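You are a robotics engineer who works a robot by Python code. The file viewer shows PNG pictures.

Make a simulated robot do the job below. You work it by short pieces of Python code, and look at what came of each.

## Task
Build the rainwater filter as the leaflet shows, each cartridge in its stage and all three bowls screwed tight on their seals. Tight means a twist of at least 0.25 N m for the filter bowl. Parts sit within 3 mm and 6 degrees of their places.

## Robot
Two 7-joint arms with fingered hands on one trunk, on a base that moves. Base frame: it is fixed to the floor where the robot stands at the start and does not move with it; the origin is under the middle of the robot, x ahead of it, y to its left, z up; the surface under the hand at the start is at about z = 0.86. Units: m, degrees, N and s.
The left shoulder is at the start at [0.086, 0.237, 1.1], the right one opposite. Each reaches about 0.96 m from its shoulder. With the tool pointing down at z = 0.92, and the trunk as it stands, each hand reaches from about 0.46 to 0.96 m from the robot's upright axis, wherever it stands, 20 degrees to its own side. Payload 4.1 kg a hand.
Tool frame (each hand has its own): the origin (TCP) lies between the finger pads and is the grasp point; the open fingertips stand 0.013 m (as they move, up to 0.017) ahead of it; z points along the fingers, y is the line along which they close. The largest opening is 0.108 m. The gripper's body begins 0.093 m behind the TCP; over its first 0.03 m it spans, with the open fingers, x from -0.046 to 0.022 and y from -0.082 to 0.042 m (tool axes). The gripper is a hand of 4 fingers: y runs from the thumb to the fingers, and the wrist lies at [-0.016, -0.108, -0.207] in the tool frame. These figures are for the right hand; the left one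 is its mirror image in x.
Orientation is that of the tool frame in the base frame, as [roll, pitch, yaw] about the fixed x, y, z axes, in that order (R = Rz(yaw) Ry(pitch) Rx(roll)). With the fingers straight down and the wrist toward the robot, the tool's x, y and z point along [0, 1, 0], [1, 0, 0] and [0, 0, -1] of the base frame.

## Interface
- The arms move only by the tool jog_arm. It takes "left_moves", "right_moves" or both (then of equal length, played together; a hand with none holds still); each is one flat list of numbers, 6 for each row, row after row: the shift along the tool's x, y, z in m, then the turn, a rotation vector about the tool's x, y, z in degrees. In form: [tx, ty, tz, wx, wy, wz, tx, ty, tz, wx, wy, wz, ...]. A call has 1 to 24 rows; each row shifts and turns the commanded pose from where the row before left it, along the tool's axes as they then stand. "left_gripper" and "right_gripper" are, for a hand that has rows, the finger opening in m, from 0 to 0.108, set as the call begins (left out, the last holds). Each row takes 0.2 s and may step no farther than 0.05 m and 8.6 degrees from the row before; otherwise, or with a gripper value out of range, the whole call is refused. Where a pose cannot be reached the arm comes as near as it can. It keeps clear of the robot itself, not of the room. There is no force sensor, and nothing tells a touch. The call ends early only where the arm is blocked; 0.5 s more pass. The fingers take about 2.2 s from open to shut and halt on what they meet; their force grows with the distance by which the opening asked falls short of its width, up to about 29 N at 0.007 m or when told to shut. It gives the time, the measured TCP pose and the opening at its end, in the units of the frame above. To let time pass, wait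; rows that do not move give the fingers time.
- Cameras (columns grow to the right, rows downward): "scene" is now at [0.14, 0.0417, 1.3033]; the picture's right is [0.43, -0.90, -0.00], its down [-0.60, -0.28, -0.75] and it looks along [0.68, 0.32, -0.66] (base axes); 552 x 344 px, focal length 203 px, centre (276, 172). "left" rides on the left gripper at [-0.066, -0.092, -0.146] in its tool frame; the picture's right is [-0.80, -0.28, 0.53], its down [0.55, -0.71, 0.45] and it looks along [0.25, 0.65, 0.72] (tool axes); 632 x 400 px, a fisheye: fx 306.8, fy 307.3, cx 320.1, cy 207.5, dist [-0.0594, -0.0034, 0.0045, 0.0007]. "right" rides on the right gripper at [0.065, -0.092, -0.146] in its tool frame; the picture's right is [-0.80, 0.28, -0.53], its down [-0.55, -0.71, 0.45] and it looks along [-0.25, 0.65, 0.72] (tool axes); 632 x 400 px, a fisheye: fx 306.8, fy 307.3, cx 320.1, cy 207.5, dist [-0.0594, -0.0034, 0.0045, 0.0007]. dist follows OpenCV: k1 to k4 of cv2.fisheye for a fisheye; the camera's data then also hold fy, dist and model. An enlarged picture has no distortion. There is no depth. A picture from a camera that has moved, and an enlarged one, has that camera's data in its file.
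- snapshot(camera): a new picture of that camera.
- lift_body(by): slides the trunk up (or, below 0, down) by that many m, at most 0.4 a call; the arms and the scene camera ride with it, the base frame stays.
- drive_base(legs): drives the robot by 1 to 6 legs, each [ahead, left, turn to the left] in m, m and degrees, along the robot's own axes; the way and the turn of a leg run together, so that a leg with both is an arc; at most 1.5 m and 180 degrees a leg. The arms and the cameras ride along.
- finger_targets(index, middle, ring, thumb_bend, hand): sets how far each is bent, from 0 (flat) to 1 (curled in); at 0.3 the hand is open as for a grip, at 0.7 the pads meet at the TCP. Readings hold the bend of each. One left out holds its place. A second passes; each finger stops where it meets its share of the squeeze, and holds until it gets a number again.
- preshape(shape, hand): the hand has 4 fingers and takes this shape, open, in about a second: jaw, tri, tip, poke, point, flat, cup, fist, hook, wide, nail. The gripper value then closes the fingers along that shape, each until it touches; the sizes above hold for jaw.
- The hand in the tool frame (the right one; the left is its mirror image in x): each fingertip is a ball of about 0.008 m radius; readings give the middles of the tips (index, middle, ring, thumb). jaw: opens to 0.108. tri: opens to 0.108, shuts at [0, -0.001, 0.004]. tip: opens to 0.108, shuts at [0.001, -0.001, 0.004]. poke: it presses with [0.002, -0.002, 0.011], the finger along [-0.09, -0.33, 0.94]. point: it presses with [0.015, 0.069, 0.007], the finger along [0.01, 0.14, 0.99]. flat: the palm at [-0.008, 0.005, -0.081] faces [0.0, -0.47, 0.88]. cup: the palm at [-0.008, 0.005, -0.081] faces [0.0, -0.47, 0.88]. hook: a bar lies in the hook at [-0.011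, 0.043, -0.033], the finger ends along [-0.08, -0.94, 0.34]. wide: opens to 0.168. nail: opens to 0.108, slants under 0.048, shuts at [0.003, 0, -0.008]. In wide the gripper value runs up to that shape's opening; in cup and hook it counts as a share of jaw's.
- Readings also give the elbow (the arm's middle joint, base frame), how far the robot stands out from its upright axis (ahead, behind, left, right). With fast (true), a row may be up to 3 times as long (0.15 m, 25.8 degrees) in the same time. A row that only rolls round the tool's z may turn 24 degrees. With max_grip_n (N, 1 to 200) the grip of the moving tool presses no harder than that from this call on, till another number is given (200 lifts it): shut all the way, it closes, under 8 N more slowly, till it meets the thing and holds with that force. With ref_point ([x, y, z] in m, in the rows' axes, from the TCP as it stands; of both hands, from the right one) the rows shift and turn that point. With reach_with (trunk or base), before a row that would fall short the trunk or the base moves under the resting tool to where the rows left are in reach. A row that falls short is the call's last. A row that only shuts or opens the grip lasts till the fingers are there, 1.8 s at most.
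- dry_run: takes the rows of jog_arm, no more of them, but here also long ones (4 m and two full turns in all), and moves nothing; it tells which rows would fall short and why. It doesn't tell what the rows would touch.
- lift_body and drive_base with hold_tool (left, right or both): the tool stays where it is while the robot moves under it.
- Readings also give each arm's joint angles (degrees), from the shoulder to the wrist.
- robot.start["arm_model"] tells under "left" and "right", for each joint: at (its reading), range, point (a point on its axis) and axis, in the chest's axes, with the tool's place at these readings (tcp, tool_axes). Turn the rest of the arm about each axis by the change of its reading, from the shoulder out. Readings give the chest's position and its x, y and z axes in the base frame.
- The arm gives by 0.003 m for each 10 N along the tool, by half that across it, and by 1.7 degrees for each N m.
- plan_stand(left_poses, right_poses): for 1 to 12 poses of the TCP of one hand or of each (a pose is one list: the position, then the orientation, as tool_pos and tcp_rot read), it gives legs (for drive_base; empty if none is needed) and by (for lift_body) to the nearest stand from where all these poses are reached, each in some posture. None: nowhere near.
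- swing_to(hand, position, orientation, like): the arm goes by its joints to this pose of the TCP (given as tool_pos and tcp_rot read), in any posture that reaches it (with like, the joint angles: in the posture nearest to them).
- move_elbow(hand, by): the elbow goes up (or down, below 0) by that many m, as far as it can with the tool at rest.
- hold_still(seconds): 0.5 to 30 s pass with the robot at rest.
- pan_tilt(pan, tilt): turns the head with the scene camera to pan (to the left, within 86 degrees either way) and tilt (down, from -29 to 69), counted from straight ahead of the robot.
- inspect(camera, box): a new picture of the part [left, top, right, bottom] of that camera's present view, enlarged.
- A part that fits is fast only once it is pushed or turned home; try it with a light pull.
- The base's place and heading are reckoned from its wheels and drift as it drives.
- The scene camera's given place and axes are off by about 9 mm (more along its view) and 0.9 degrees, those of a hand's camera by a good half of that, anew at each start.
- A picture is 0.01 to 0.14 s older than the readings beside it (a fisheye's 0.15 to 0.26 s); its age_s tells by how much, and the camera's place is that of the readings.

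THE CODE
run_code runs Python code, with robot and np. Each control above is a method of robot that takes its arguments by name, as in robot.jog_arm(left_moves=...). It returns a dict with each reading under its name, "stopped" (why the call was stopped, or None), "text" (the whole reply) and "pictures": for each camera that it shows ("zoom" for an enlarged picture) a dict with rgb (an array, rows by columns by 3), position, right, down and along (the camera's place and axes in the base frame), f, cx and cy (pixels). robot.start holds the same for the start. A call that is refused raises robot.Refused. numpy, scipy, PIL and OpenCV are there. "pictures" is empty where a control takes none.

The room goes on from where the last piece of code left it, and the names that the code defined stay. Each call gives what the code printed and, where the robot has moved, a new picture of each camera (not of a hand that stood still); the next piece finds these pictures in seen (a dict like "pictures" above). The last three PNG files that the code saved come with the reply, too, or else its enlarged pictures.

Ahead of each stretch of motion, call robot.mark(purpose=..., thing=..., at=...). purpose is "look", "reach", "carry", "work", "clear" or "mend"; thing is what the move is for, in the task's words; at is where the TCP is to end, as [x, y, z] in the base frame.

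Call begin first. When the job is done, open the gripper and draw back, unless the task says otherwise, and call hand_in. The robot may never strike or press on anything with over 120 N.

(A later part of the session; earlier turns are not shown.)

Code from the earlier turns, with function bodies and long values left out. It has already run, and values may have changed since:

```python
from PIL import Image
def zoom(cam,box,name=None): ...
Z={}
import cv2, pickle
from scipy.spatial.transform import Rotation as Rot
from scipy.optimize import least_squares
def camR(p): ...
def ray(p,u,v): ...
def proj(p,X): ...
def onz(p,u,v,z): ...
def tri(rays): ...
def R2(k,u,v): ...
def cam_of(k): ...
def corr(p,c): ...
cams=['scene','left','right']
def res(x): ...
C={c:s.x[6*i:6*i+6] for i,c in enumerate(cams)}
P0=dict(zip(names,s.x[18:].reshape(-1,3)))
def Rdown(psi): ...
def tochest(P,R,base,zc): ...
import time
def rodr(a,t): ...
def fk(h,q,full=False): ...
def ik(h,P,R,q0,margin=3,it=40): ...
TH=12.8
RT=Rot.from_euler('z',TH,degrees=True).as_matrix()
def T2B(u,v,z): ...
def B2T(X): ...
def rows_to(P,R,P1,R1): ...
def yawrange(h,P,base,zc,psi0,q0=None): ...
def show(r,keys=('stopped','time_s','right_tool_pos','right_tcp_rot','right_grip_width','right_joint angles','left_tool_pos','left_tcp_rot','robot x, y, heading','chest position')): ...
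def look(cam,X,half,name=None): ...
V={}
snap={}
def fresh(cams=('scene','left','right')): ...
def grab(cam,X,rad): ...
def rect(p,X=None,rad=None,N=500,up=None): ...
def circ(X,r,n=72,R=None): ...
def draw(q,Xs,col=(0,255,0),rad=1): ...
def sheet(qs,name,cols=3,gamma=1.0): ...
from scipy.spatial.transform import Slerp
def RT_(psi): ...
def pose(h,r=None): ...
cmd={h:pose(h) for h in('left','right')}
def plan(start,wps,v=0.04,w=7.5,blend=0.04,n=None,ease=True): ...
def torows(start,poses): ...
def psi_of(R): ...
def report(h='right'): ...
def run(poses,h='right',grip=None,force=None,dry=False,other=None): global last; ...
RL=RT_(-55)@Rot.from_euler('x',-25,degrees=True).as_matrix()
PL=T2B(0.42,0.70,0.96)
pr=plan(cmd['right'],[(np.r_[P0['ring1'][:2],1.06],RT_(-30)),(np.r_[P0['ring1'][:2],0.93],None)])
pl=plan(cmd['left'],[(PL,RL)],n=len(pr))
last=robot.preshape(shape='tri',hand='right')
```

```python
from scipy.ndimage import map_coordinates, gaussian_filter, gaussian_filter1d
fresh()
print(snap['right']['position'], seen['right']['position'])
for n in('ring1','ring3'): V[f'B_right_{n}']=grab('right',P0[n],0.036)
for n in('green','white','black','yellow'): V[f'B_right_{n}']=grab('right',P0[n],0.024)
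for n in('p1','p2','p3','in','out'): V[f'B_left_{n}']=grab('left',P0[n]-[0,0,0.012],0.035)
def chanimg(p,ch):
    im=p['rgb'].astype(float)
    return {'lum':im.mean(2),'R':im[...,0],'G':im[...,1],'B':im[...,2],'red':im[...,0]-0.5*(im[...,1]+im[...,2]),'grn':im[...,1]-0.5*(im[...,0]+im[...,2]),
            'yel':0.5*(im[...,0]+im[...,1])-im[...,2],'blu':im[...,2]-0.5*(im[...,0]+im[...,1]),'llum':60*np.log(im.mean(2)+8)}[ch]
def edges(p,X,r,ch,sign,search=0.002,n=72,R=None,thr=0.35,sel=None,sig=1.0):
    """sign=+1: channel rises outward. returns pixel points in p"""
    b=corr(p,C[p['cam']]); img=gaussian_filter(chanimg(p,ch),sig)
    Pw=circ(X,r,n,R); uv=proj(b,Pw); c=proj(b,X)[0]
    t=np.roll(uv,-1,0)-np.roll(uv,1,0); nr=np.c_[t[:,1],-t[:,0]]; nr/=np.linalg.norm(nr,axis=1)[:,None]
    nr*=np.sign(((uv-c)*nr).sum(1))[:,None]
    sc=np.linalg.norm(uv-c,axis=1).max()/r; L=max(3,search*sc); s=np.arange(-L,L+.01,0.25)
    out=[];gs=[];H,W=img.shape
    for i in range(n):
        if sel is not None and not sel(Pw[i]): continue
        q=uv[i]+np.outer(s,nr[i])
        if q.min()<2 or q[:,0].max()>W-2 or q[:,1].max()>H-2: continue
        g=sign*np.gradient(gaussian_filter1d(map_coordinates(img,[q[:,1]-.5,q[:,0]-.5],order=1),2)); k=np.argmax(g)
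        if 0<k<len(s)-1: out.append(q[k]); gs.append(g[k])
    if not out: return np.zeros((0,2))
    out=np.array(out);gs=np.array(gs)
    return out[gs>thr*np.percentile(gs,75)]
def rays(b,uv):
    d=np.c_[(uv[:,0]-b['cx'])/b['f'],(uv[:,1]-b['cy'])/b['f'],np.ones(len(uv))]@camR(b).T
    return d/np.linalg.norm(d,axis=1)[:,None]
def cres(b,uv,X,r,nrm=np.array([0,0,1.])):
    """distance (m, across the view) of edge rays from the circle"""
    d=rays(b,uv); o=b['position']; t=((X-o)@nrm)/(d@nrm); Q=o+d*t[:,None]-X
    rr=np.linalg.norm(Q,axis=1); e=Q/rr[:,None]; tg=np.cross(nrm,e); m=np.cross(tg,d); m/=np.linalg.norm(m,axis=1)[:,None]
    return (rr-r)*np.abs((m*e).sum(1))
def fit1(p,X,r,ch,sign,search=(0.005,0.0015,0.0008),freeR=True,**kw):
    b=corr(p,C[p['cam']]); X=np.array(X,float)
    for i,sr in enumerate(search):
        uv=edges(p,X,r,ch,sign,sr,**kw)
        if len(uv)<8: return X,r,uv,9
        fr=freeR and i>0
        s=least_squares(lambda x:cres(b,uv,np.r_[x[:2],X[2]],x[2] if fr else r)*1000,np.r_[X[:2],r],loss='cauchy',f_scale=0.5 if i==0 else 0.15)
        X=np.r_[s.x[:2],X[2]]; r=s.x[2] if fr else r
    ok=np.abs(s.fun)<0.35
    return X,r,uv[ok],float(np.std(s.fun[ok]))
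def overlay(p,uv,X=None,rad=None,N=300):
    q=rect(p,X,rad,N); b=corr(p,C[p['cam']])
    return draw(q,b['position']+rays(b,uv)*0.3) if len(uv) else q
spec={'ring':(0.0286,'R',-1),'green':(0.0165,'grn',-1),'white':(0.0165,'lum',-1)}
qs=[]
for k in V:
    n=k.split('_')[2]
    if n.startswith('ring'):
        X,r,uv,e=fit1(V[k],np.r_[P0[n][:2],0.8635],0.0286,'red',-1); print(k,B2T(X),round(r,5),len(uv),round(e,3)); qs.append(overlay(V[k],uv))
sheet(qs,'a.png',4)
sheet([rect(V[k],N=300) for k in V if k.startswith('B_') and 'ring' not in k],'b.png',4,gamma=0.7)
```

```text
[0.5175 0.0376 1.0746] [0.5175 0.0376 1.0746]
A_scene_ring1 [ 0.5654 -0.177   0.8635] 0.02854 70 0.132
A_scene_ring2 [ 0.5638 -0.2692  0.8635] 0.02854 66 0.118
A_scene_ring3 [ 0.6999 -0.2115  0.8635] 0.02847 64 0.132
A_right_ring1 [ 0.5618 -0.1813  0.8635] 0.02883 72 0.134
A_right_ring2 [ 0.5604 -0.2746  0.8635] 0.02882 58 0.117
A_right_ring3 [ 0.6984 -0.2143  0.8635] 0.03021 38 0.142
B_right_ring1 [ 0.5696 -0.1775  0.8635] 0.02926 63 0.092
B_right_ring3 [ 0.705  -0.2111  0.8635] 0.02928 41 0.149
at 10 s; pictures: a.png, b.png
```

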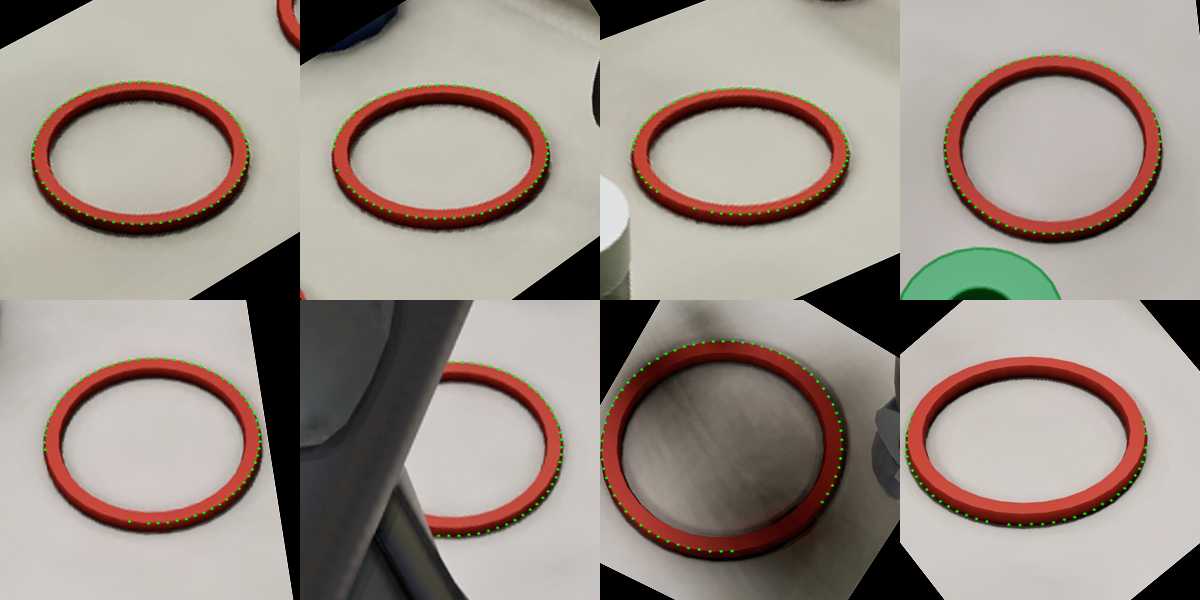

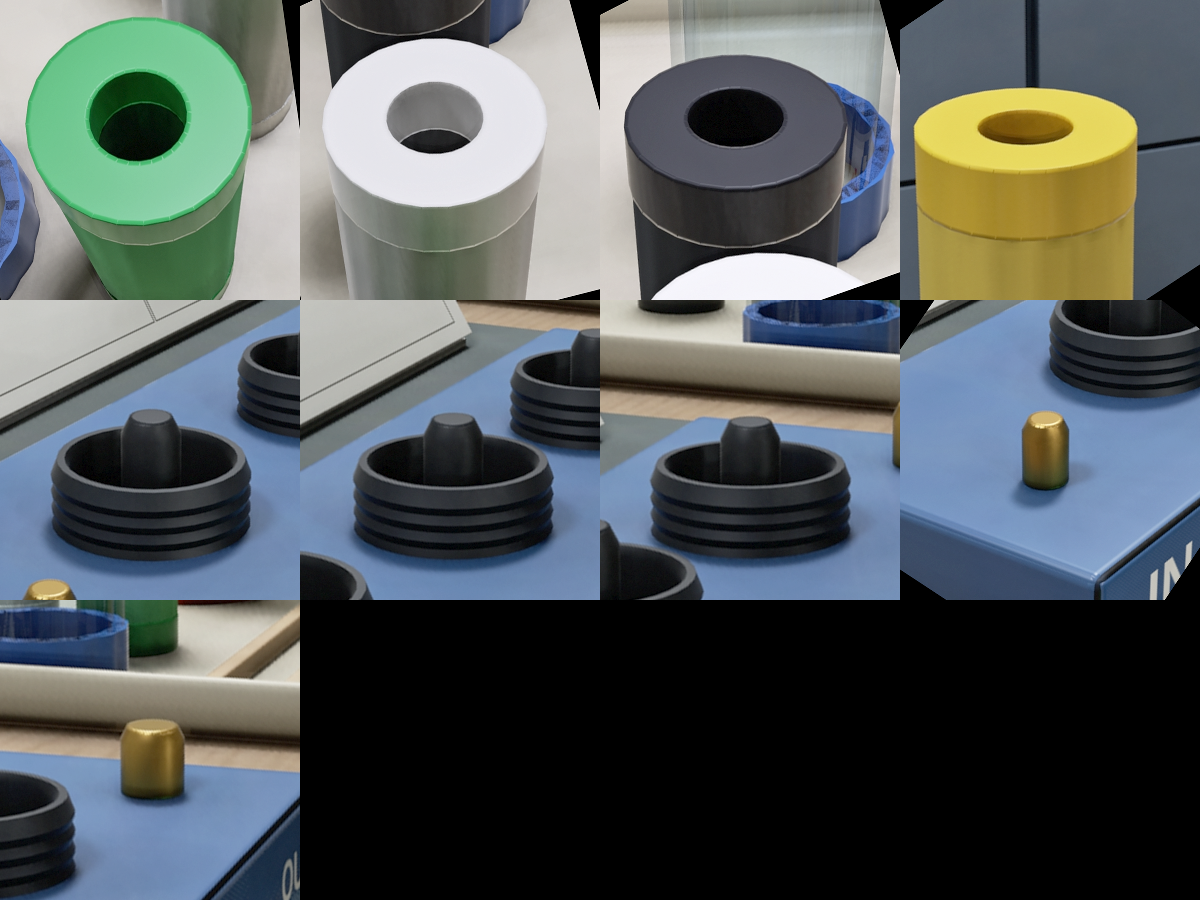

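```python
def coarse(p,X,r,ch,sign,rng=0.008,step=0.0005,R=None,sel=None):
    b=corr(p,C[p['cam']]); img=gaussian_filter(chanimg(p,ch),1.5)
    d=X-b['position']; d/=np.linalg.norm(d); e1=np.cross(d,[0.01,0.02,1]);e1/=np.linalg.norm(e1);e2=np.cross(d,e1)
    dr=min(0.0006,r*0.15); a=circ(X,r+dr,48,R); c=circ(X,r-dr,48,R)
    if sel is not None:
        m=np.array([sel(x) for x in a]); a=a[m];c=c[m]
    g=np.arange(-rng,rng+1e-9,step); off=(g[:,None,None]*e1+g[None,:,None]*e2).reshape(-1,3)
    def samp(P):
        uv=proj(b,(P[None]+off[:,None]).reshape(-1,3)); return map_coordinates(img,[uv[:,1]-.5,uv[:,0]-.5],order=1,mode='nearest').reshape(len(off),-1)
    df=sign*(samp(a)-samp(c)); sc=(np.sign(df)*np.sqrt(np.abs(df))).mean(1)
    Y=X+off[np.argmax(sc)]; o=b['position']; return o+(Y-o)*(X[2]-o[2])/(Y[2]-o[2])
OBS=[]  # (view key, feature, uv)
OBJ={n:np.array(P0[n][:2]) for n in('ring1','ring2','ring3','p1','p2','p3','in','out','green','white','black','yellow')}
FE={'ring':[0.868,0.0285,'red',-1],'post':[0.9185,0.0047,'llum',-1],'colo':[0.908,0.0218,'llum',-1],'coli':[0.908,0.0196,'llum',1],
    'in':[0.909,0.0038,'R',-1],'out':[0.909,0.0060,'R',-1],'hole':[0.957,0.0076,'llum',1],'cart':[0.957,0.0175,'llum',-1]}
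def feats(n): 
    return ['ring'] if n.startswith('ring') else ['post','coli'] if n in('p1','p2','p3') else [n] if n in('in','out') else ['hole'] if n in('green','white','black','yellow') else []
def addobs(k,n,f,rng=0.008,qs=None,**kw):
    p=V[k]; z,r,ch,sg=FE[f]; X=np.r_[OBJ[n],z]
    X=coarse(p,X,r,ch,sg,rng,**kw)
    X,r,uv,e=fit1(p,X,r,ch,sg,search=(0.0012,0.0008,0.0006),**kw)
    print(k,f,B2T(X),round(r,5),len(uv),round(e,3))
    if qs is not None: qs.append(overlay(p,uv,X,max(r*1.4,0.012),N=200))
    if len(uv)>=15:
        OBS[:]=[o for o in OBS if o[:3]!=(k,n,f)]; OBS.append((k,n,f,uv))
qs=[]
for k in V:
    n=k.split('_')[2]
    if k in('A_left_out','A_right_in','B_left_in','B_left_out'): continue
    for f in feats(n): addobs(k,n,f,qs=qs)
sheet(qs,'a.png',7,gamma=0.7)
```

```text
A_scene_p1 post [0.4753 0.4726 0.9185] 0.00475 61 0.118
A_scene_p1 coli [0.4754 0.4728 0.908 ] 0.02007 58 0.095
A_scene_p2 post [0.4758 0.3822 0.9185] 0.00473 58 0.124
A_scene_p2 coli [0.476  0.3823 0.908 ] 0.02012 62 0.086
A_scene_p3 post [0.4764 0.2917 0.9185] 0.00478 64 0.115
A_scene_p3 coli [0.4765 0.2918 0.908 ] 0.02013 60 0.095
A_scene_in in [0.4541 0.5426 0.909 ] 0.00345 62 0.065
A_scene_out out [0.4559 0.2212 0.909 ] 0.00573 72 0.142
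A_left_p1 post [0.4712 0.469  0.9185] 0.00453 72 0.115
A_left_p1 coli [0.471  0.4689 0.908 ] 0.02019 72 0.037
A_left_p2 post [0.4717 0.3777 0.9185] 0.00503 49 0.165
A_left_p2 coli [0.4717 0.3782 0.908 ] 0.02023 70 0.085
A_left_p3 post [0.4724 0.2875 0.9185] 0.0047 58 0.16
A_left_p3 coli [0.4721 0.2872 0.908 ] 0.02002 53 0.086
A_left_in in [0.4504 0.5391 0.909 ] 0.00396 72 0.078
A_right_p1 post [0.4717 0.4686 0.9185] 0.0049 55 0.128
A_right_p1 coli [0.4711 0.4687 0.908 ] 0.0197 49 0.115
A_right_p2 post [0.4722 0.3789 0.9185] 0.0044 66 0.041
A_right_p2 coli [0.472 0.379 0.908] 0.0201 60 0.104
A_right_p3 post [0.4729 0.2889 0.9185] 0.00453 72 0.075
A_right_p3 coli [0.4727 0.289  0.908 ] 0.02012 72 0.053
A_right_out out [0.4532 0.2187 0.909 ] 0.0059 71 0.066
A_scene_ring1 ring [ 0.5618 -0.1736  0.868 ] 0.02829 71 0.135
A_scene_ring2 ring [ 0.5602 -0.265   0.868 ] 0.02828 68 0.125
A_scene_ring3 ring [ 0.6951 -0.2078  0.868 ] 0.02822 67 0.14
A_right_ring1 ring [ 0.5612 -0.1784  0.868 ] 0.02859 72 0.131
A_right_ring2 ring [ 0.5598 -0.2709  0.868 ] 0.02861 61 0.129
A_right_ring3 ring [ 0.696  -0.2127  0.868 ] 0.02846 37 0.083
A_scene_green hole [ 0.5571 -0.0688  0.957 ] 0.00761 72 0.07
A_scene_white hole [ 0.6073 -0.0877  0.957 ] 0.00756 72 0.075
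A_scene_black hole [ 0.6567 -0.0865  0.957 ] 0.00755 72 0.107
A_scene_yellow hole [ 0.777  -0.1755  0.957 ] 0.00741 72 0.108
A_right_green hole [ 0.5549 -0.072   0.957 ] 0.00771 72 0.035
B_right_ring1 ring [ 0.5684 -0.1754  0.868 ] 0.02864 63 0.093
B_right_ring3 ring [ 0.7027 -0.2097  0.868 ] 0.02853 41 0.069
B_right_green hole [ 0.563  -0.0679  0.957 ] 0.00793 72 0.032
B_right_white hole [ 0.6148 -0.0877  0.957 ] 0.00785 70 0.049
B_right_black hole [ 0.6652 -0.0867  0.957 ] 0.0078 72 0.054
B_right_yellow hole [ 0.7867 -0.1776  0.957 ] 0.00766 55 0.061
B_left_p1 post [0.4611 0.4581 0.9185] 0.03171 15 0.138
B_left_p1 coli [0.4714 0.477  0.908 ] 0.0195 61 0.128
B_left_p2 post [0.4485 0.353  0.9185] 0.04464 10 0.184
B_left_p2 coli [0.4708 0.3905 0.908 ] 0.0193 59 0.133
B_left_p3 post [0.4603 0.2998 0.9185] 0.0073 40 0.107
B_left_p3 coli [0.4702 0.3048 0.908 ] 0.01915 60 0.143
at 10 s; pictures: a.png
```

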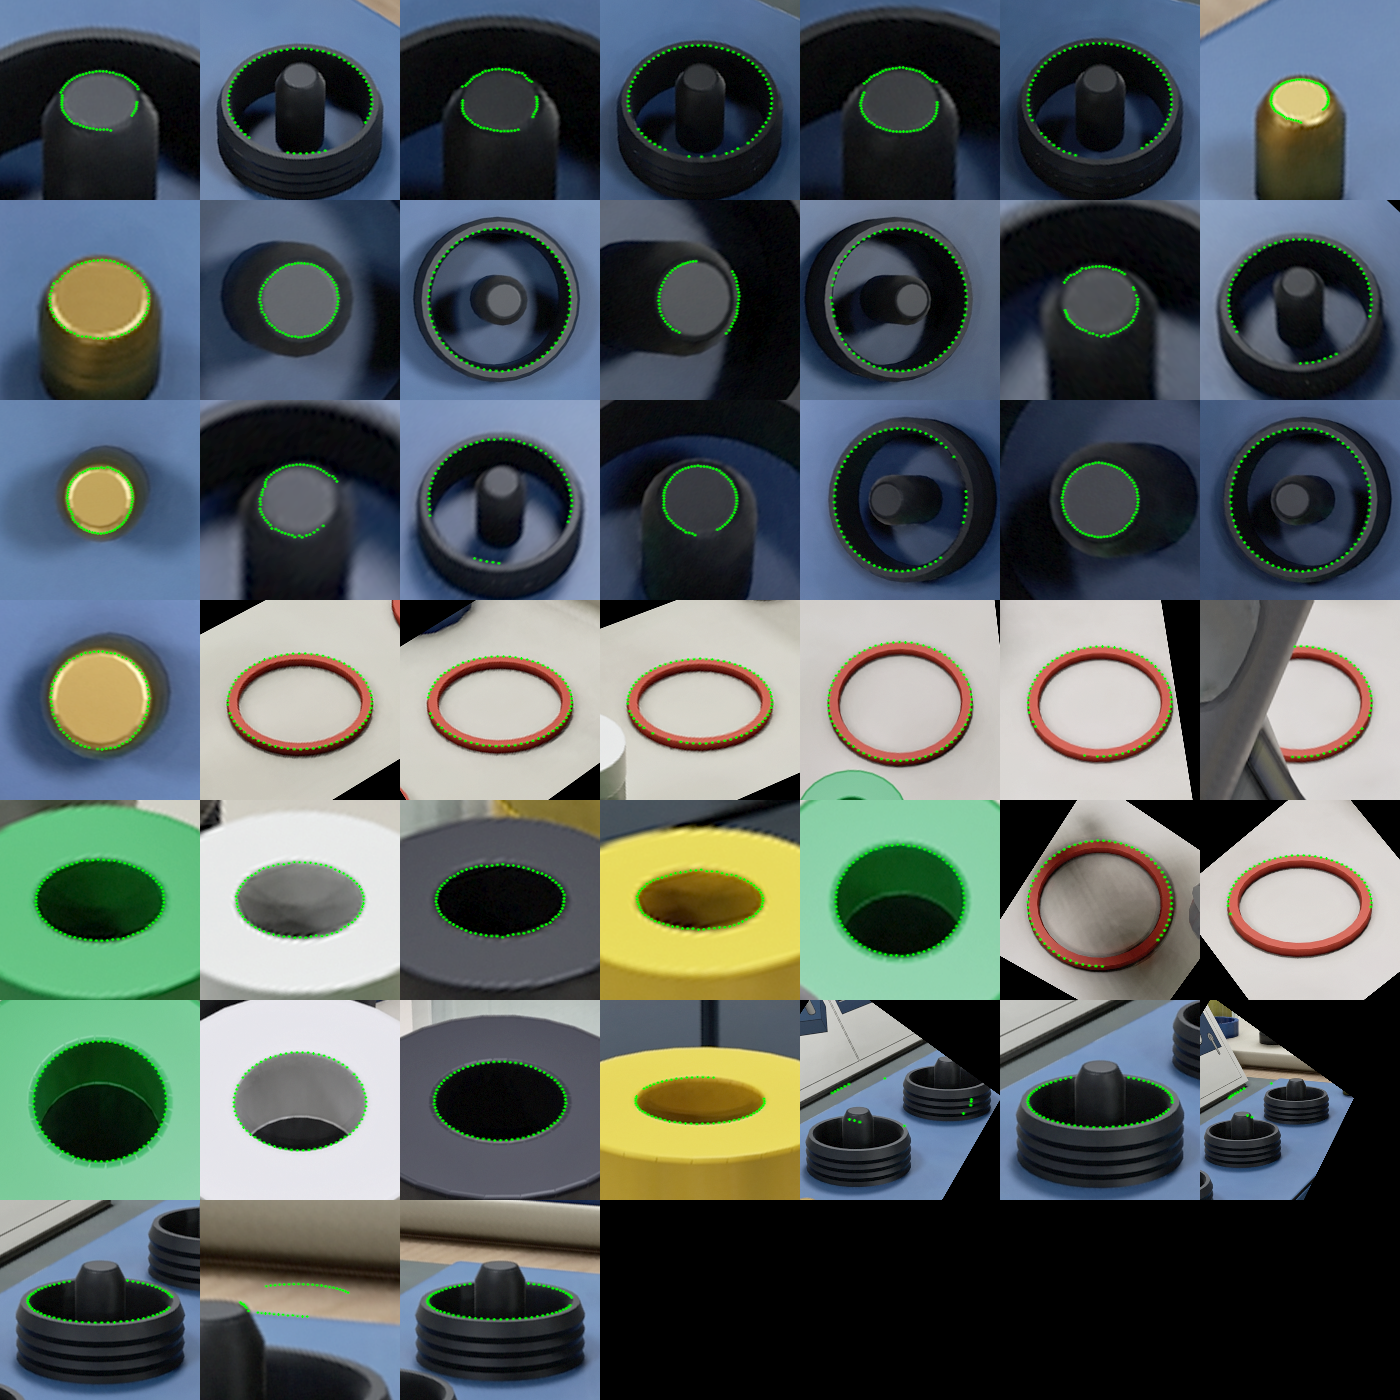

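```python
OBS[:]=[o for o in OBS if not(o[2]=='post' and (o[0].startswith('B_left') or o[0] in('A_left_p2','A_left_p3','A_right_p1')))]
for zk,cam,ns in(('r2','right',['green','white','black']),('r3','right',['ring1','ring2','ring3']),('l1','left',['green','white','black','yellow','ring3']),('m3','left',['p3','out']),
                 ('m1','scene',['p1','p2','in']),('m2','scene',['p3','out']),('s1','scene',['green','white','black','yellow','ring3']),('s2','scene',['ring1','ring2'])):
    k=f'O_{cam}_{zk}'; V[k]=dict(Z[zk]); V[k]['cam']=cam
    for n in ns:
        for f in feats(n):
            if f!='post': addobs(k,n,f,rng=0.005)
STOP={}
def stopof(k): return '_'.join(k.split('_')[:2])
def BA(verbose=True,sp=0.0005,sr=0.08):
    stops=sorted({stopof(o[0]) for o in OBS}); objs=sorted({o[1] for o in OBS}); fs=sorted({o[2] for o in OBS})
    x0=np.r_[np.concatenate([C[c] for c in cams]),np.concatenate([STOP.get(s,np.zeros(6)) for s in stops]),np.concatenate([OBJ[n] for n in objs]),np.concatenate([FE[f][:2] for f in fs]),STOP.get('shift',np.zeros(3))]
    i1=18;i2=i1+6*len(stops);i3=i2+2*len(objs);i4=i3+2*len(fs)
    def camfor(k,x):
        p=V[k]; ci=cams.index(p['cam']); si=stops.index(stopof(k)); b=corr(p,x[6*ci:6*ci+6]); s=x[i1+6*si:i1+6*si+6]
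        R=Rot.from_rotvec(s[3:]).as_matrix(); t=s[:3]; pos=b['position']+t
        if k[0]=='O':
            Rz=Rot.from_rotvec([0,0,x[i4+2]]).as_matrix(); R=Rz@R; pos=Rz@pos+[x[i4],x[i4+1],0]
        b['position']=pos; b['right'],b['down'],b['along']=(R@camR(b)).T
        return b
    def f(x,det=False):
        out=[];cache={}
        for i,s in enumerate([1,0.55,0.55]): out+=[x[6*i:6*i+3]/(0.006*s),x[6*i+3:6*i+6]/(np.radians(0.55)*s)]
        S=x[i1:i2].reshape(-1,6); out+=[S[:,:3].ravel()/sp,S[:,3:].ravel()/np.radians(sr),x[i4:]/[0.005,0.005,0.008]]
        for k,n,ft,uv in OBS:
            if k not in cache: cache[k]=camfor(k,x)
            j=i2+2*objs.index(n); m=i3+2*fs.index(ft); uv=uv[::max(1,len(uv)//20)]
            e=cres(cache[k],uv,np.r_[x[j:j+2],x[m]],x[m+1])
            if det and np.sqrt((e**2).mean())>0.0003: print('  big',k,n,ft,round(1000*np.sqrt((e**2).mean()),2))
            e=e/0.0001*np.sqrt(2/len(uv)); out.append(np.sign(e)*np.sqrt(2*(np.sqrt(1+e**2)-1)))
        return np.concatenate(out)
    s=least_squares(f,x0,x_scale=0.001,max_nfev=25); x=s.x; f(x,True)
    sd=np.sqrt(np.diag(np.linalg.pinv(s.jac.T@s.jac)))
    for i,c in enumerate(cams):
        C[c]=x[6*i:6*i+6].copy(); print(c,(C[c][:3]*1000).round(2),np.degrees(C[c][3:]).round(2),'sd',(sd[6*i:6*i+3]*1000).round(1))
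    for i,st_ in enumerate(stops):
        STOP[st_]=x[i1+6*i:i1+6*i+6].copy()
        if verbose: print(' ',st_,(STOP[st_][:3]*1000).round(2),np.degrees(STOP[st_][3:]).round(2))
    STOP['shift']=x[i4:].copy()
    for i,n in enumerate(objs): OBJ[n]=x[i2+2*i:i2+2*i+2].copy(); print(n,B2T(np.r_[OBJ[n],0])[:2],(sd[i2+2*i:i2+2*i+2]*1000).round(1),end='; ')
    print()
    for i,ft in enumerate(fs): FE[ft][:2]=[float(a) for a in x[i3+2*i:i3+2*i+2]]; print(ft,np.round(FE[ft][:2],5),round(sd[i3+2*i]*1000,1),end='; ')
    print('\ncost',s.cost,'shift',x[i4:])
t=time.time();BA();print(time.time()-t)
```

```text
O_right_r2 hole [ 0.5572 -0.07    0.957 ] 0.0076 72 0.06
O_right_r2 hole [ 0.6078 -0.0896  0.957 ] 0.00743 56 0.061
O_right_r2 hole [ 0.6571 -0.089   0.957 ] 0.00769 72 0.075
O_right_r3 ring [ 0.5625 -0.177   0.868 ] 0.02847 72 0.089
O_right_r3 ring [ 0.5606 -0.2685  0.868 ] 0.02857 72 0.1
O_right_r3 ring [ 0.6962 -0.2125  0.868 ] 0.02841 72 0.102
O_left_l1 hole [ 0.5568 -0.0697  0.957 ] 0.00741 72 0.121
O_left_l1 hole [ 0.6074 -0.0885  0.957 ] 0.00726 72 0.1
O_left_l1 hole [ 0.6571 -0.0872  0.957 ] 0.00724 68 0.195
O_left_l1 hole [ 0.7783 -0.1759  0.957 ] 0.00677 72 0.164
O_left_l1 ring [ 0.6975 -0.2081  0.868 ] 0.02845 41 0.18
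O_left_m3 coli [0.4759 0.2909 0.908 ] 0.0201 70 0.09
O_left_m3 out [0.4564 0.2206 0.909 ] 0.00598 70 0.089
O_scene_m1 coli [0.4759 0.472  0.908 ] 0.01998 62 0.122
O_scene_m1 coli [0.4763 0.3817 0.908 ] 0.01998 66 0.101
O_scene_m1 in [0.4544 0.5403 0.909 ] 0.00354 59 0.145
O_scene_m2 coli [0.4767 0.2913 0.908 ] 0.01998 63 0.104
O_scene_m2 out [0.4557 0.2202 0.909 ] 0.00584 69 0.12
O_scene_s1 hole [ 0.5568 -0.07    0.957 ] 0.00754 72 0.104
O_scene_s1 hole [ 0.6069 -0.0894  0.957 ] 0.00746 72 0.098
O_scene_s1 hole [ 0.6563 -0.0885  0.957 ] 0.00759 67 0.127
O_scene_s1 hole [ 0.7764 -0.1786  0.957 ] 0.00726 72 0.096
O_scene_s1 ring [ 0.6938 -0.2107  0.868 ] 0.02853 61 0.164
O_scene_s2 ring [ 0.5609 -0.176   0.868 ] 0.0285 72 0.121
O_scene_s2 ring [ 0.5592 -0.2674  0.868 ] 0.02864 63 0.145
  big O_left_l1 yellow hole 0.6
scene [-2.53  1.69  6.29] [ 1.15 -0.95 -0.07] sd [1.3 1.6 1.5]
left [ 3.79 -2.09  3.7 ] [ 0.32 -0.45  0.04] sd [1.6 1.2 1.3]
right [ 0.85  4.65 -0.03] [0.71 0.15 0.07] sd [1.4 1.5 1.4]
  A_left [ 0.04  0.03 -0.69] [ 0.05 -0.01  0.03]
  A_right [ 0.42 -0.16  0.87] [ 0.06 -0.06 -0.06]
  A_scene [-0.39  0.17  0.  ] [ 0.01 -0.02  0.01]
  B_left [ 0.16 -0.2   0.13] [-0.06 -0.04  0.1 ]
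  B_right [-0.22  0.18 -0.78] [-0.02  0.11 -0.01]
  O_left [-0.26 -0.06  0.59] [-0.05  0.06 -0.12]
  O_right [-0.18  0.08 -0.13] [ 0.02 -0.07  0.09]
  O_scene [ 0.44 -0.03  0.  ] [ 0.   -0.    0.01]
black [ 0.6601 -0.0874] [1.2 1.3]; green [ 0.5598 -0.0694] [1.2 1.3]; in [0.4558 0.5383] [0.8 1.1]; out [0.459  0.2191] [0.9 1.2]; p1 [0.4766 0.4687] [0.8 1.1]; p2 [0.4775 0.3789] [0.8 1.1]; p3 [0.4783 0.2891] [0.9 1.1]; ring1 [ 0.5678 -0.1757] [1.3 1.3]; ring2 [ 0.5665 -0.2671] [1.4 1.4]; ring3 [ 0.7027 -0.2106] [1.4 1.4]; white [ 0.6105 -0.0885] [1.2 1.3]; yellow [ 0.7825 -0.1771] [1.4 1.4]; 
coli [0.9085 0.0199] 1.7; hole [0.9574 0.0075] 1.7; in [0.9081 0.0037] 1.7; out [0.9079 0.0059] 1.7; post [0.9185 0.0046] 1.7; ring [0.8664 0.0285] 1.7; 
cost 164.81466577221158 shift [-0.0001 -0.0008  0.0034]
18.056654453277588
at 10 s; pictures: none, as the robot has not moved
```

```python
def ball(q,X,r,n=40):
    d=X-q['position']; d/=np.linalg.norm(d); e1=np.cross(d,[0.01,0.02,1]);e1/=np.linalg.norm(e1);e2=np.cross(d,e1); a=np.linspace(0,2*np.pi,n,endpoint=False)
    return X+r*(np.outer(np.cos(a),e1)+np.outer(np.sin(a),e2))
def tipsW(h='right'):
    P,R=pose(h); return P+np.array(last[h+'_fingertips'])@R.T
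tw=tipsW(); qs=[]
for c,X,rad in(('right',(tw[0]+tw[1])/2,0.025),('right',tw[3],0.02),('scene',pose('right')[0],0.06),('left',pose('right')[0],0.06)):
    q=rect(grab(c,X,rad),N=630)
    for i in(0,1,3): draw(q,ball(q,tw[i],0.008))
    qs.append(q)
sheet(qs,'a.png',2,gamma=0.7)
```

```text
at 10 s; pictures: a.png
```

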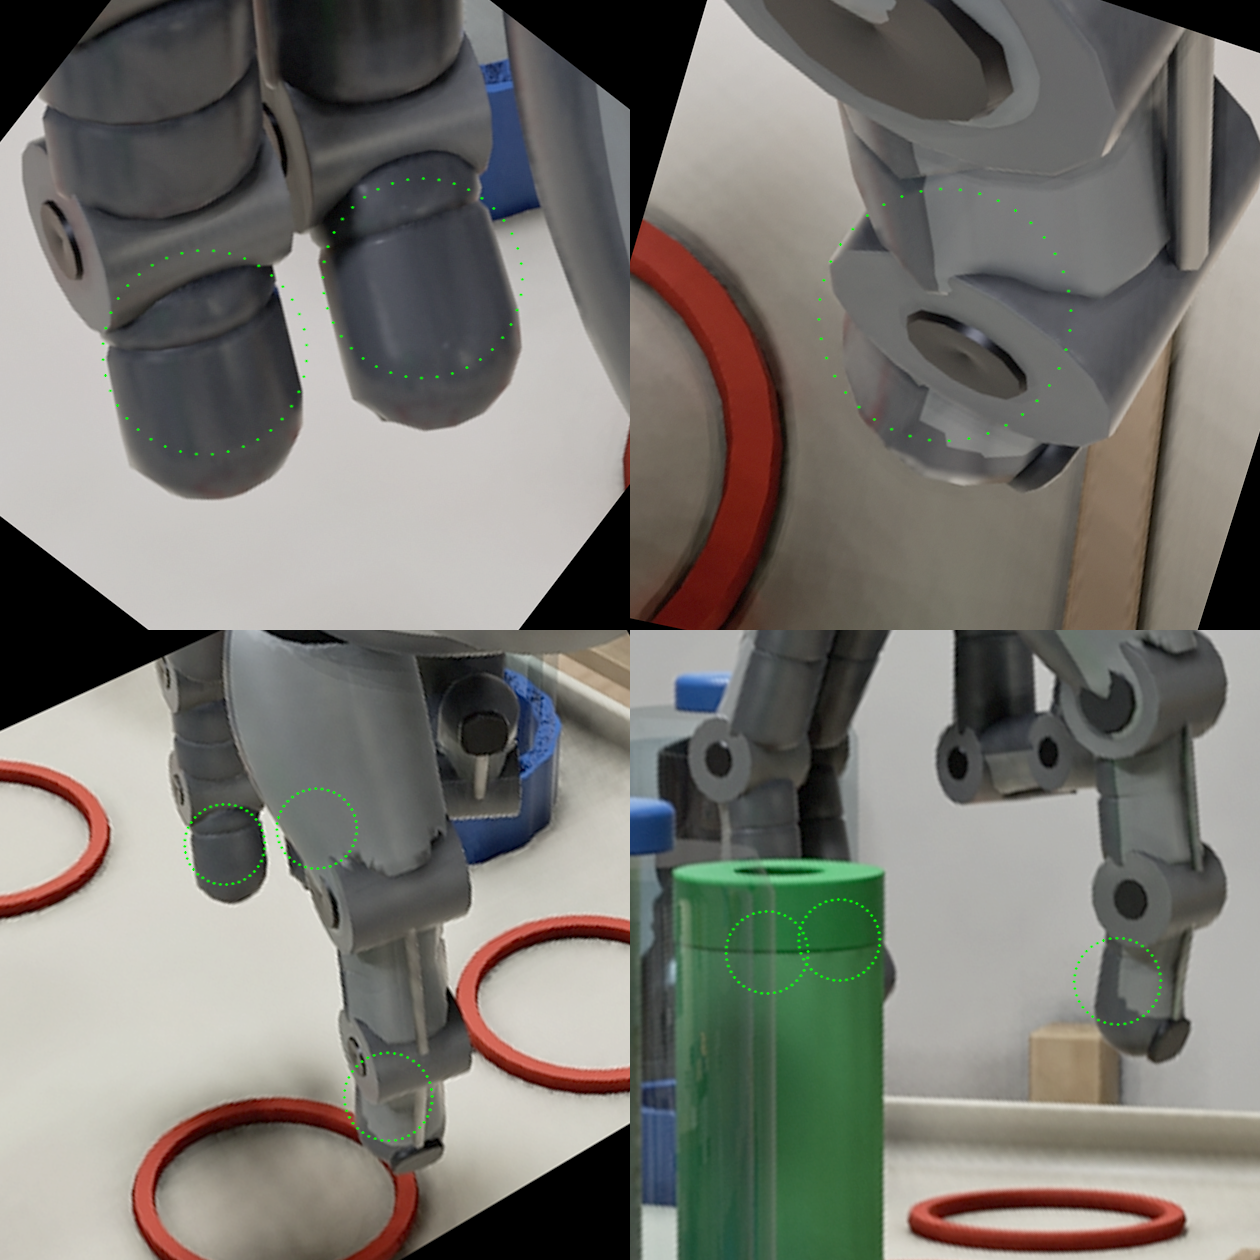

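```python
cmd['right']=pose('right'); cmd['left']=pose('left')
R=RT_(-30); G=np.r_[OBJ['ring1'],0]-R@[-0.001,-0.001,0]
run(plan(cmd['right'],[(G+[0,0,0.895],R),(G+[0,0,0.8795],R)],v=0.015,blend=0.008))
fresh(); X=np.r_[OBJ['ring1'],0.867]
def tipview(X,name='a.png',rad=0.055,cs=('right','scene','left')):
    qs=[rect(grab(c,X,rad),N=630) for c in cs]; sheet(qs,name,2,gamma=0.7)
tipview(X)
```

```text
right T [ 0.5683 -0.1707  0.8808] psi -30.10 meas-cmd mm [-0.85  4.69  1.3 ] deg [-0.34 -0.38 -0.1 ] w 0.0662 stop None t 11.3
   q [59.7, 82.4, -66.6, 119.2, -130.3, 75.1, -90.9] bend [0.45, 0.45, 0.95, 0.46] tips [[0.0087, 0.0412, 0.0044], [-0.0101, 0.0409, 0.0035], [-0.0274, -0.0088, -0.0602], [-0.0036, -0.0426, 0.0033]]
at 11 s; pictures: scene, right, a.png
```

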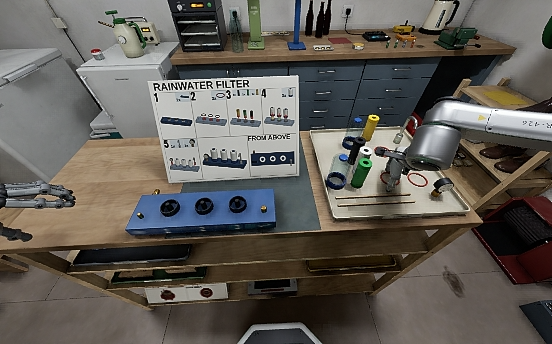

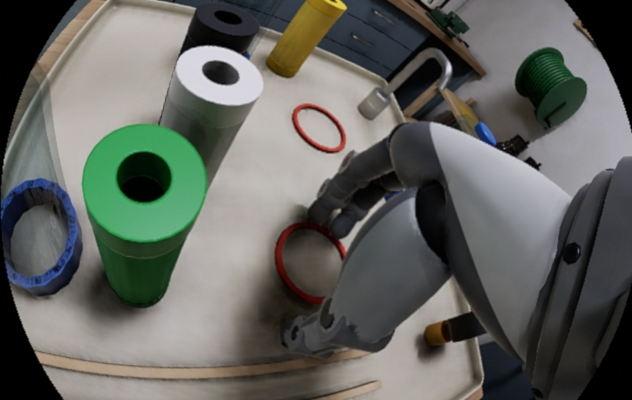

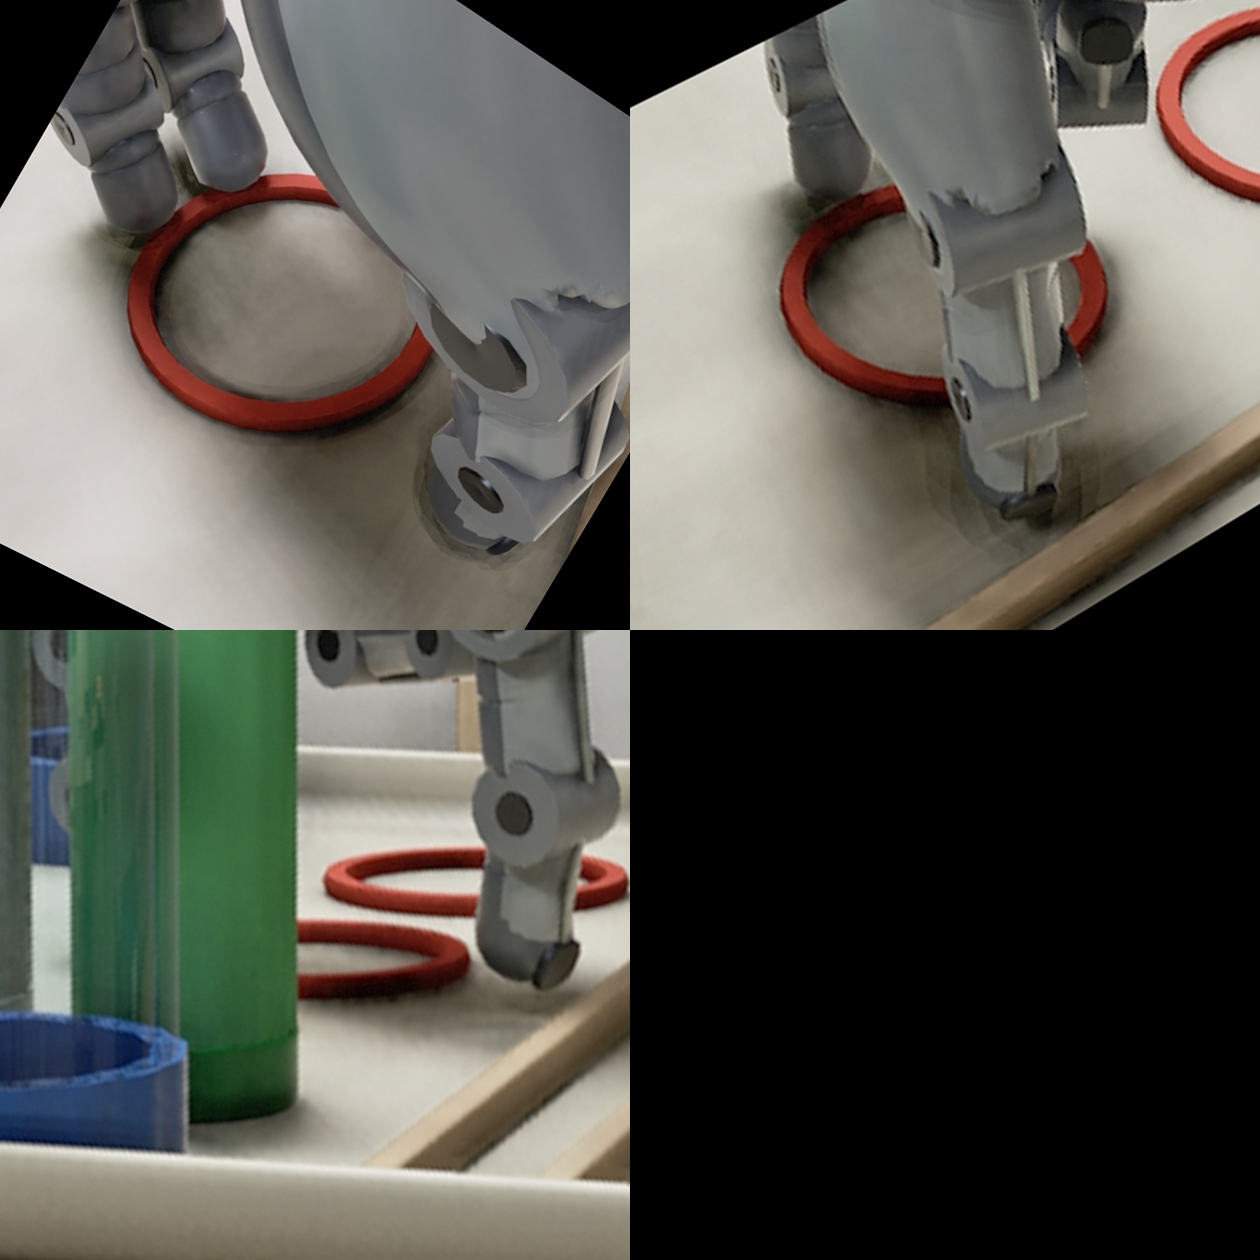

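```python
print(last['text'])
print(snap['right']['position'],last['pictures']['right']['position'] if 'right' in last['pictures'] else None)
V['C_right_ring1']=grab('right',np.r_[OBJ['ring1'],0.866],0.036); V['C_right_ring3']=grab('right',np.r_[OBJ['ring3'],0.866],0.036)
qs=[]
for n in('green','white','black','yellow'): V[f'C_right_{n}']=grab('right',np.r_[OBJ[n],0.957],0.024)
for n in('ring1','ring3','green','white'):
    addobs(f'C_right_{n}',n,feats(n)[0],rng=0.004,qs=qs)
sheet(qs,'a.png',4)
def chestW(r):
    return np.array(r['chest position']),np.array(r['chest axes']).T
c0,Rc=chestW(last); p,Rr=fk('right',last['right_joint angles']); print('fk',B2T(c0+Rc@p),'meas',B2T(pose('right')[0]))
```

```text
time_s: 11.3
left_tool_pos: [0.2546, 0.7763, 0.9591]
left_tcp_rot: [155.0, -0.3, 47.7]
left_grip_width: 0.1074
left_shape: jaw
left_bend: [0.3, 0.3, 0.3, 0.3]
left_fingertips: [[-0.0083, 0.0605, 0.0043], [0.0099, 0.0614, 0.0039], [0.0283, 0.0623, -0.0003], [0.0075, -0.061, 0.0023]]
left_joint angles: [-8.4, 46.4, 50.1, 116.3, 110.9, -96.9, -41.7]
left_elbow: [-0.0969, 0.7287, 0.9174]
right_tool_pos: [0.592, -0.0405, 0.8808]
right_tcp_rot: [179.5, 0.1, 72.7]
right_grip_width: 0.0662
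right_shape: tri
right_bend: [0.45, 0.45, 0.95, 0.46]
right_fingertips: [[0.0087, 0.0412, 0.0044], [-0.0101, 0.0409, 0.0035], [-0.0274, -0.0088, -0.0602], [-0.0036, -0.0426, 0.0033]]
right_joint angles: [59.7, 82.4, -66.6, 119.2, -130.3, 75.1, -90.9]
right_elbow: [0.3564, -0.3122, 1.194]
right joints allow a turn about the tool's z of: [300.0, -50.0]
trunk travel left (down, up): [-0.669, 0.271]
robot x, y, heading: [-0.0199, 0.1965, 12.6]
stands out: [0.612, 0.289, 0.72, 0.657]
chest position: [-0.0196, 0.1987, 1.1646]
chest axes: [[0.9764, 0.2159, -0.0018], [-0.2159, 0.9764, -0.0007], [0.0016, 0.001, 1.0]]
head pan, tilt: [-2.9, 48.1]
[0.5232 0.0483 1.0238] None
C_right_ring1 ring [ 0.5745 -0.1781  0.8664] 0.02816 37 0.092
C_right_ring3 ring [ 0.7026 -0.2088  0.8664] 0.02813 43 0.051
C_right_green hole [ 0.5593 -0.0686  0.9574] 0.0074 72 0.023
C_right_white hole [ 0.6083 -0.0871  0.9574] 0.00742 65 0.078
fk [ 0.5653 -0.1728  0.884 ] meas [ 0.5683 -0.1707  0.8808]
at 11 s; pictures: a.png
```

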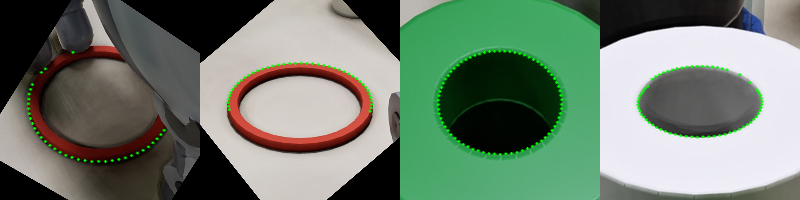

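```python
OBS[:]=[o for o in OBS if o[0]!='C_right_ring1']
qs=[]
for n in('ring1','ring2','ring3','green'):
    p=grab('scene',np.r_[OBJ[n],FE[feats(n)[0]][0]],0.04); z,r,ch,sg=FE[feats(n)[0]]
    for pp in (V[f'A_scene_{n}'],p):
        X=coarse(pp,np.r_[OBJ[n],z],r,ch,sg,0.008); X,r2,uv,e=fit1(pp,X,r,ch,sg,search=(0.0012,0.0008)); print(n,B2T(X),r2,len(uv),e); qs.append(overlay(pp,uv,np.r_[OBJ[n],z],0.04))
sheet(qs,'a.png',4)
print(V['A_scene_p1']['position'],snap['scene']['position'])
tw=tipsW()
qs=[rect(grab('right',(tw[0]+tw[1])/2-[0,0,0.01],0.02),N=630),rect(grab('scene',tw[0]-[0,0,0.01],0.02),N=630),rect(grab('left',tw[3]-[0,0,0.012],0.025),N=630),rect(grab('scene',tw[3]-[0,0,0.01],0.02),N=630)]
sheet(qs,'b.png',2,gamma=0.7)
```

```text
ring1 [ 0.5678 -0.176   0.8664] 0.028413438839004164 72 0.07904012019440483
ring1 [ 0.5747 -0.182   0.8664] 0.028442919582735444 41 0.10814992985346943
ring2 [ 0.5666 -0.2675  0.8664] 0.02841946354889589 65 0.05957581484170789
ring2 [ 0.5666 -0.2676  0.8664] 0.028418736907254407 68 0.0690400667498127
ring3 [ 0.7027 -0.2109  0.8664] 0.028469052659641923 66 0.06639653877224122
ring3 [ 0.7027 -0.2109  0.8664] 0.028520180175243437 33 0.1047389215248704
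green [ 0.5598 -0.0697  0.9574] 0.007600099285128663 72 0.05110160325876623
green [ 0.5599 -0.0697  0.9574] 0.00760459723346532 72 0.04530081149111527
[0.1184 0.2253 1.3615] [0.1159 0.2241 1.3627]
at 11 s; pictures: a.png, b.png
```

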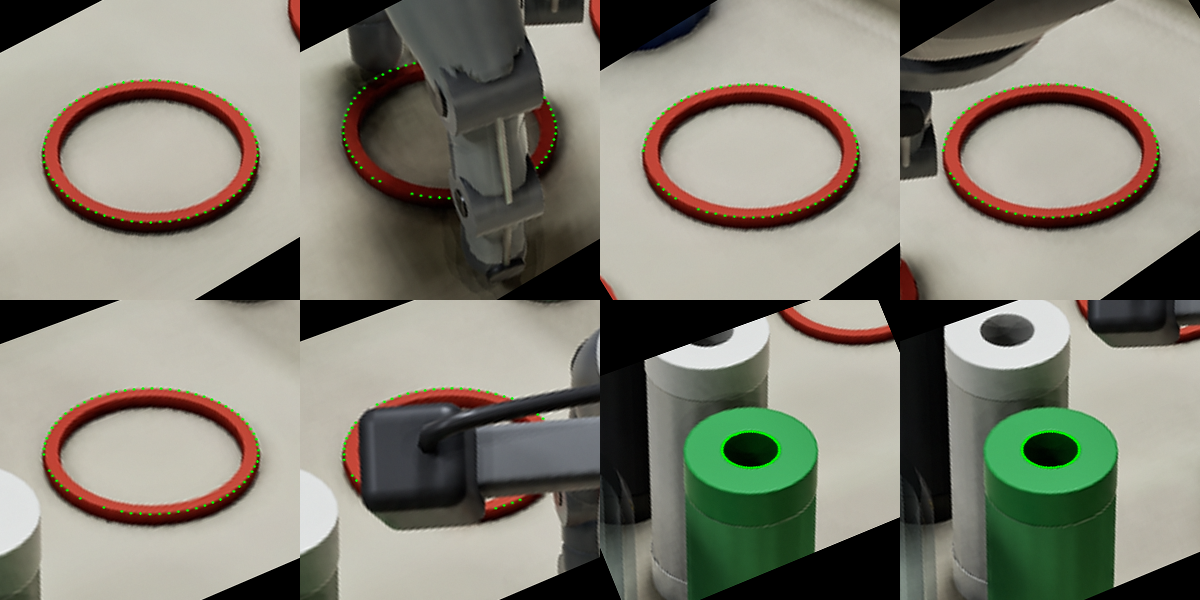

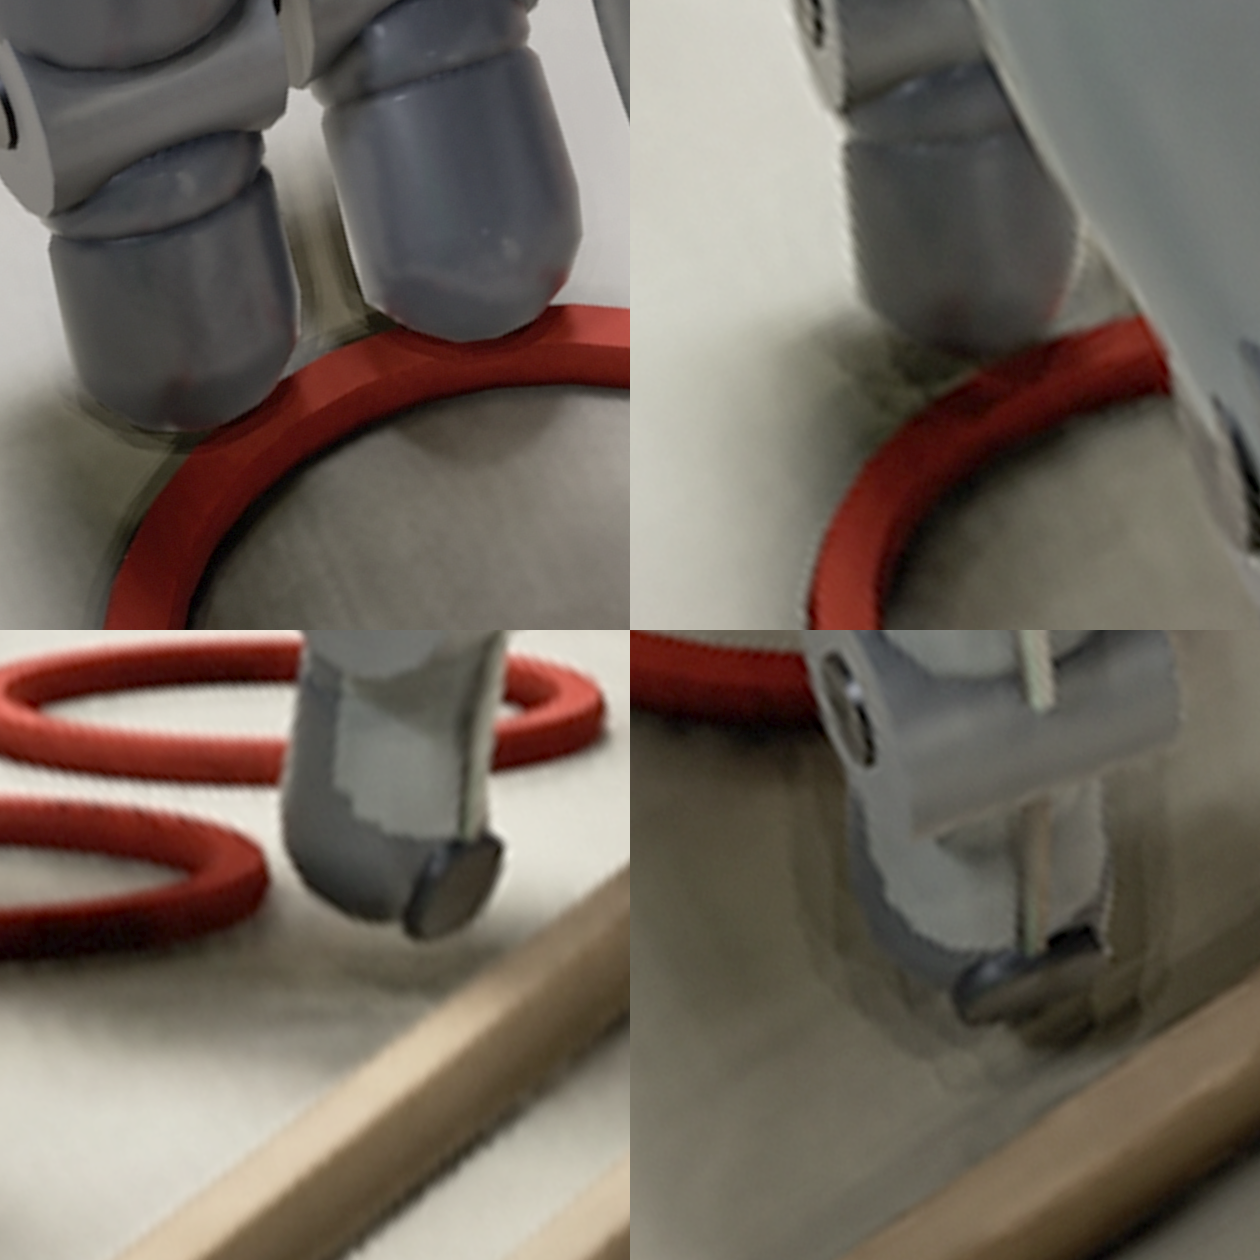

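```python
import re,json
def drytips(h,rows):
    t=robot.dry_run(**{h+'_moves':[float(x) for x in rows]})['text']
    return np.array(json.loads(re.search(h+r' fingertips.*?: (\[\[.*?\]\])',t).group(1))),t
def getcmd(h='right',n=4):
    tl=np.array(last[h+'_fingertips']); rs=np.random.RandomState(1); A=[];B=[]
    for i in range(n):
        d=rs.uniform(-.001,.001,3)+([0,0,0] if i==0 else np.eye(3)[(i-1)%3]*0.9*(-1)**i)
        A.append(tl+d); B.append(drytips(h,list(d)+[0,0,0])[0])
    A=np.vstack(A);B=np.vstack(B); r,_=Rot.align_vectors(B-B.mean(0),A-A.mean(0)); R=r.as_matrix()
    return B.mean(0)-R@A.mean(0),R,np.abs(B-B.mean(0)-(A-A.mean(0))@R.T).max()
P,R,e=getcmd('right',7); print('ctrl cmd',B2T(P),psi_of(R),B2T(R[:,2]),e); print('my cmd',B2T(cmd['right'][0])); print('meas',B2T(pose('right')[0]),B2T(pose('right')[1][:,2]))
st=robot.start; CT={}
for h in('left','right'):
    P,R=pose(h,st); p=st['pictures'][h]; CT[h]=(R.T@(p['position']-P),R.T@camR(p)); print(h,CT[h][0],CT[h][1].T)
def pose_from_cam(p,h='right'):
    R=camR(p)@CT[h][1].T; u,_,vt=np.linalg.svd(R); R=u@vt; return p['position']-R@CT[h][0],R
for k in('A_right_p3','B_right_ring1','C_right_ring1'):
    P,R=pose_from_cam(V[k]); print(k,B2T(P),psi_of(R),B2T(R[:,2]))
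```

```text
ctrl cmd [ 0.5679 -0.1725  0.8793] -29.892090461820903 [ 0.0003  0.0024 -1.    ] 0.0011121512341122353
my cmd [ 0.5692 -0.1753  0.8795]
meas [ 0.5683 -0.1707  0.8808] [ 0.0067 -0.0059 -1.    ]
left [-0.0652 -0.0917 -0.1427] [[-0.7984 -0.2804  0.533 ]
 [ 0.5473 -0.707   0.4479]
 [ 0.2513  0.6493  0.7178]]
right [ 0.0647 -0.0938 -0.1446] [[-0.7981  0.2816 -0.5327]
 [-0.5484 -0.7056  0.4486]
 [-0.2494  0.6502  0.7176]]
A_right_p3 [0.5804 0.1173 1.2682] -0.21845498156826615 [-0.0031 -0.0017 -1.    ]
B_right_ring1 [ 0.562  -0.1813  0.9303] -30.023215079143856 [ 0.0017 -0.0021 -1.    ]
C_right_ring1 [ 0.5703 -0.1726  0.8799] -30.060674723119863 [ 0.0048 -0.0052 -1.    ]
at 11 s; pictures: scene
```

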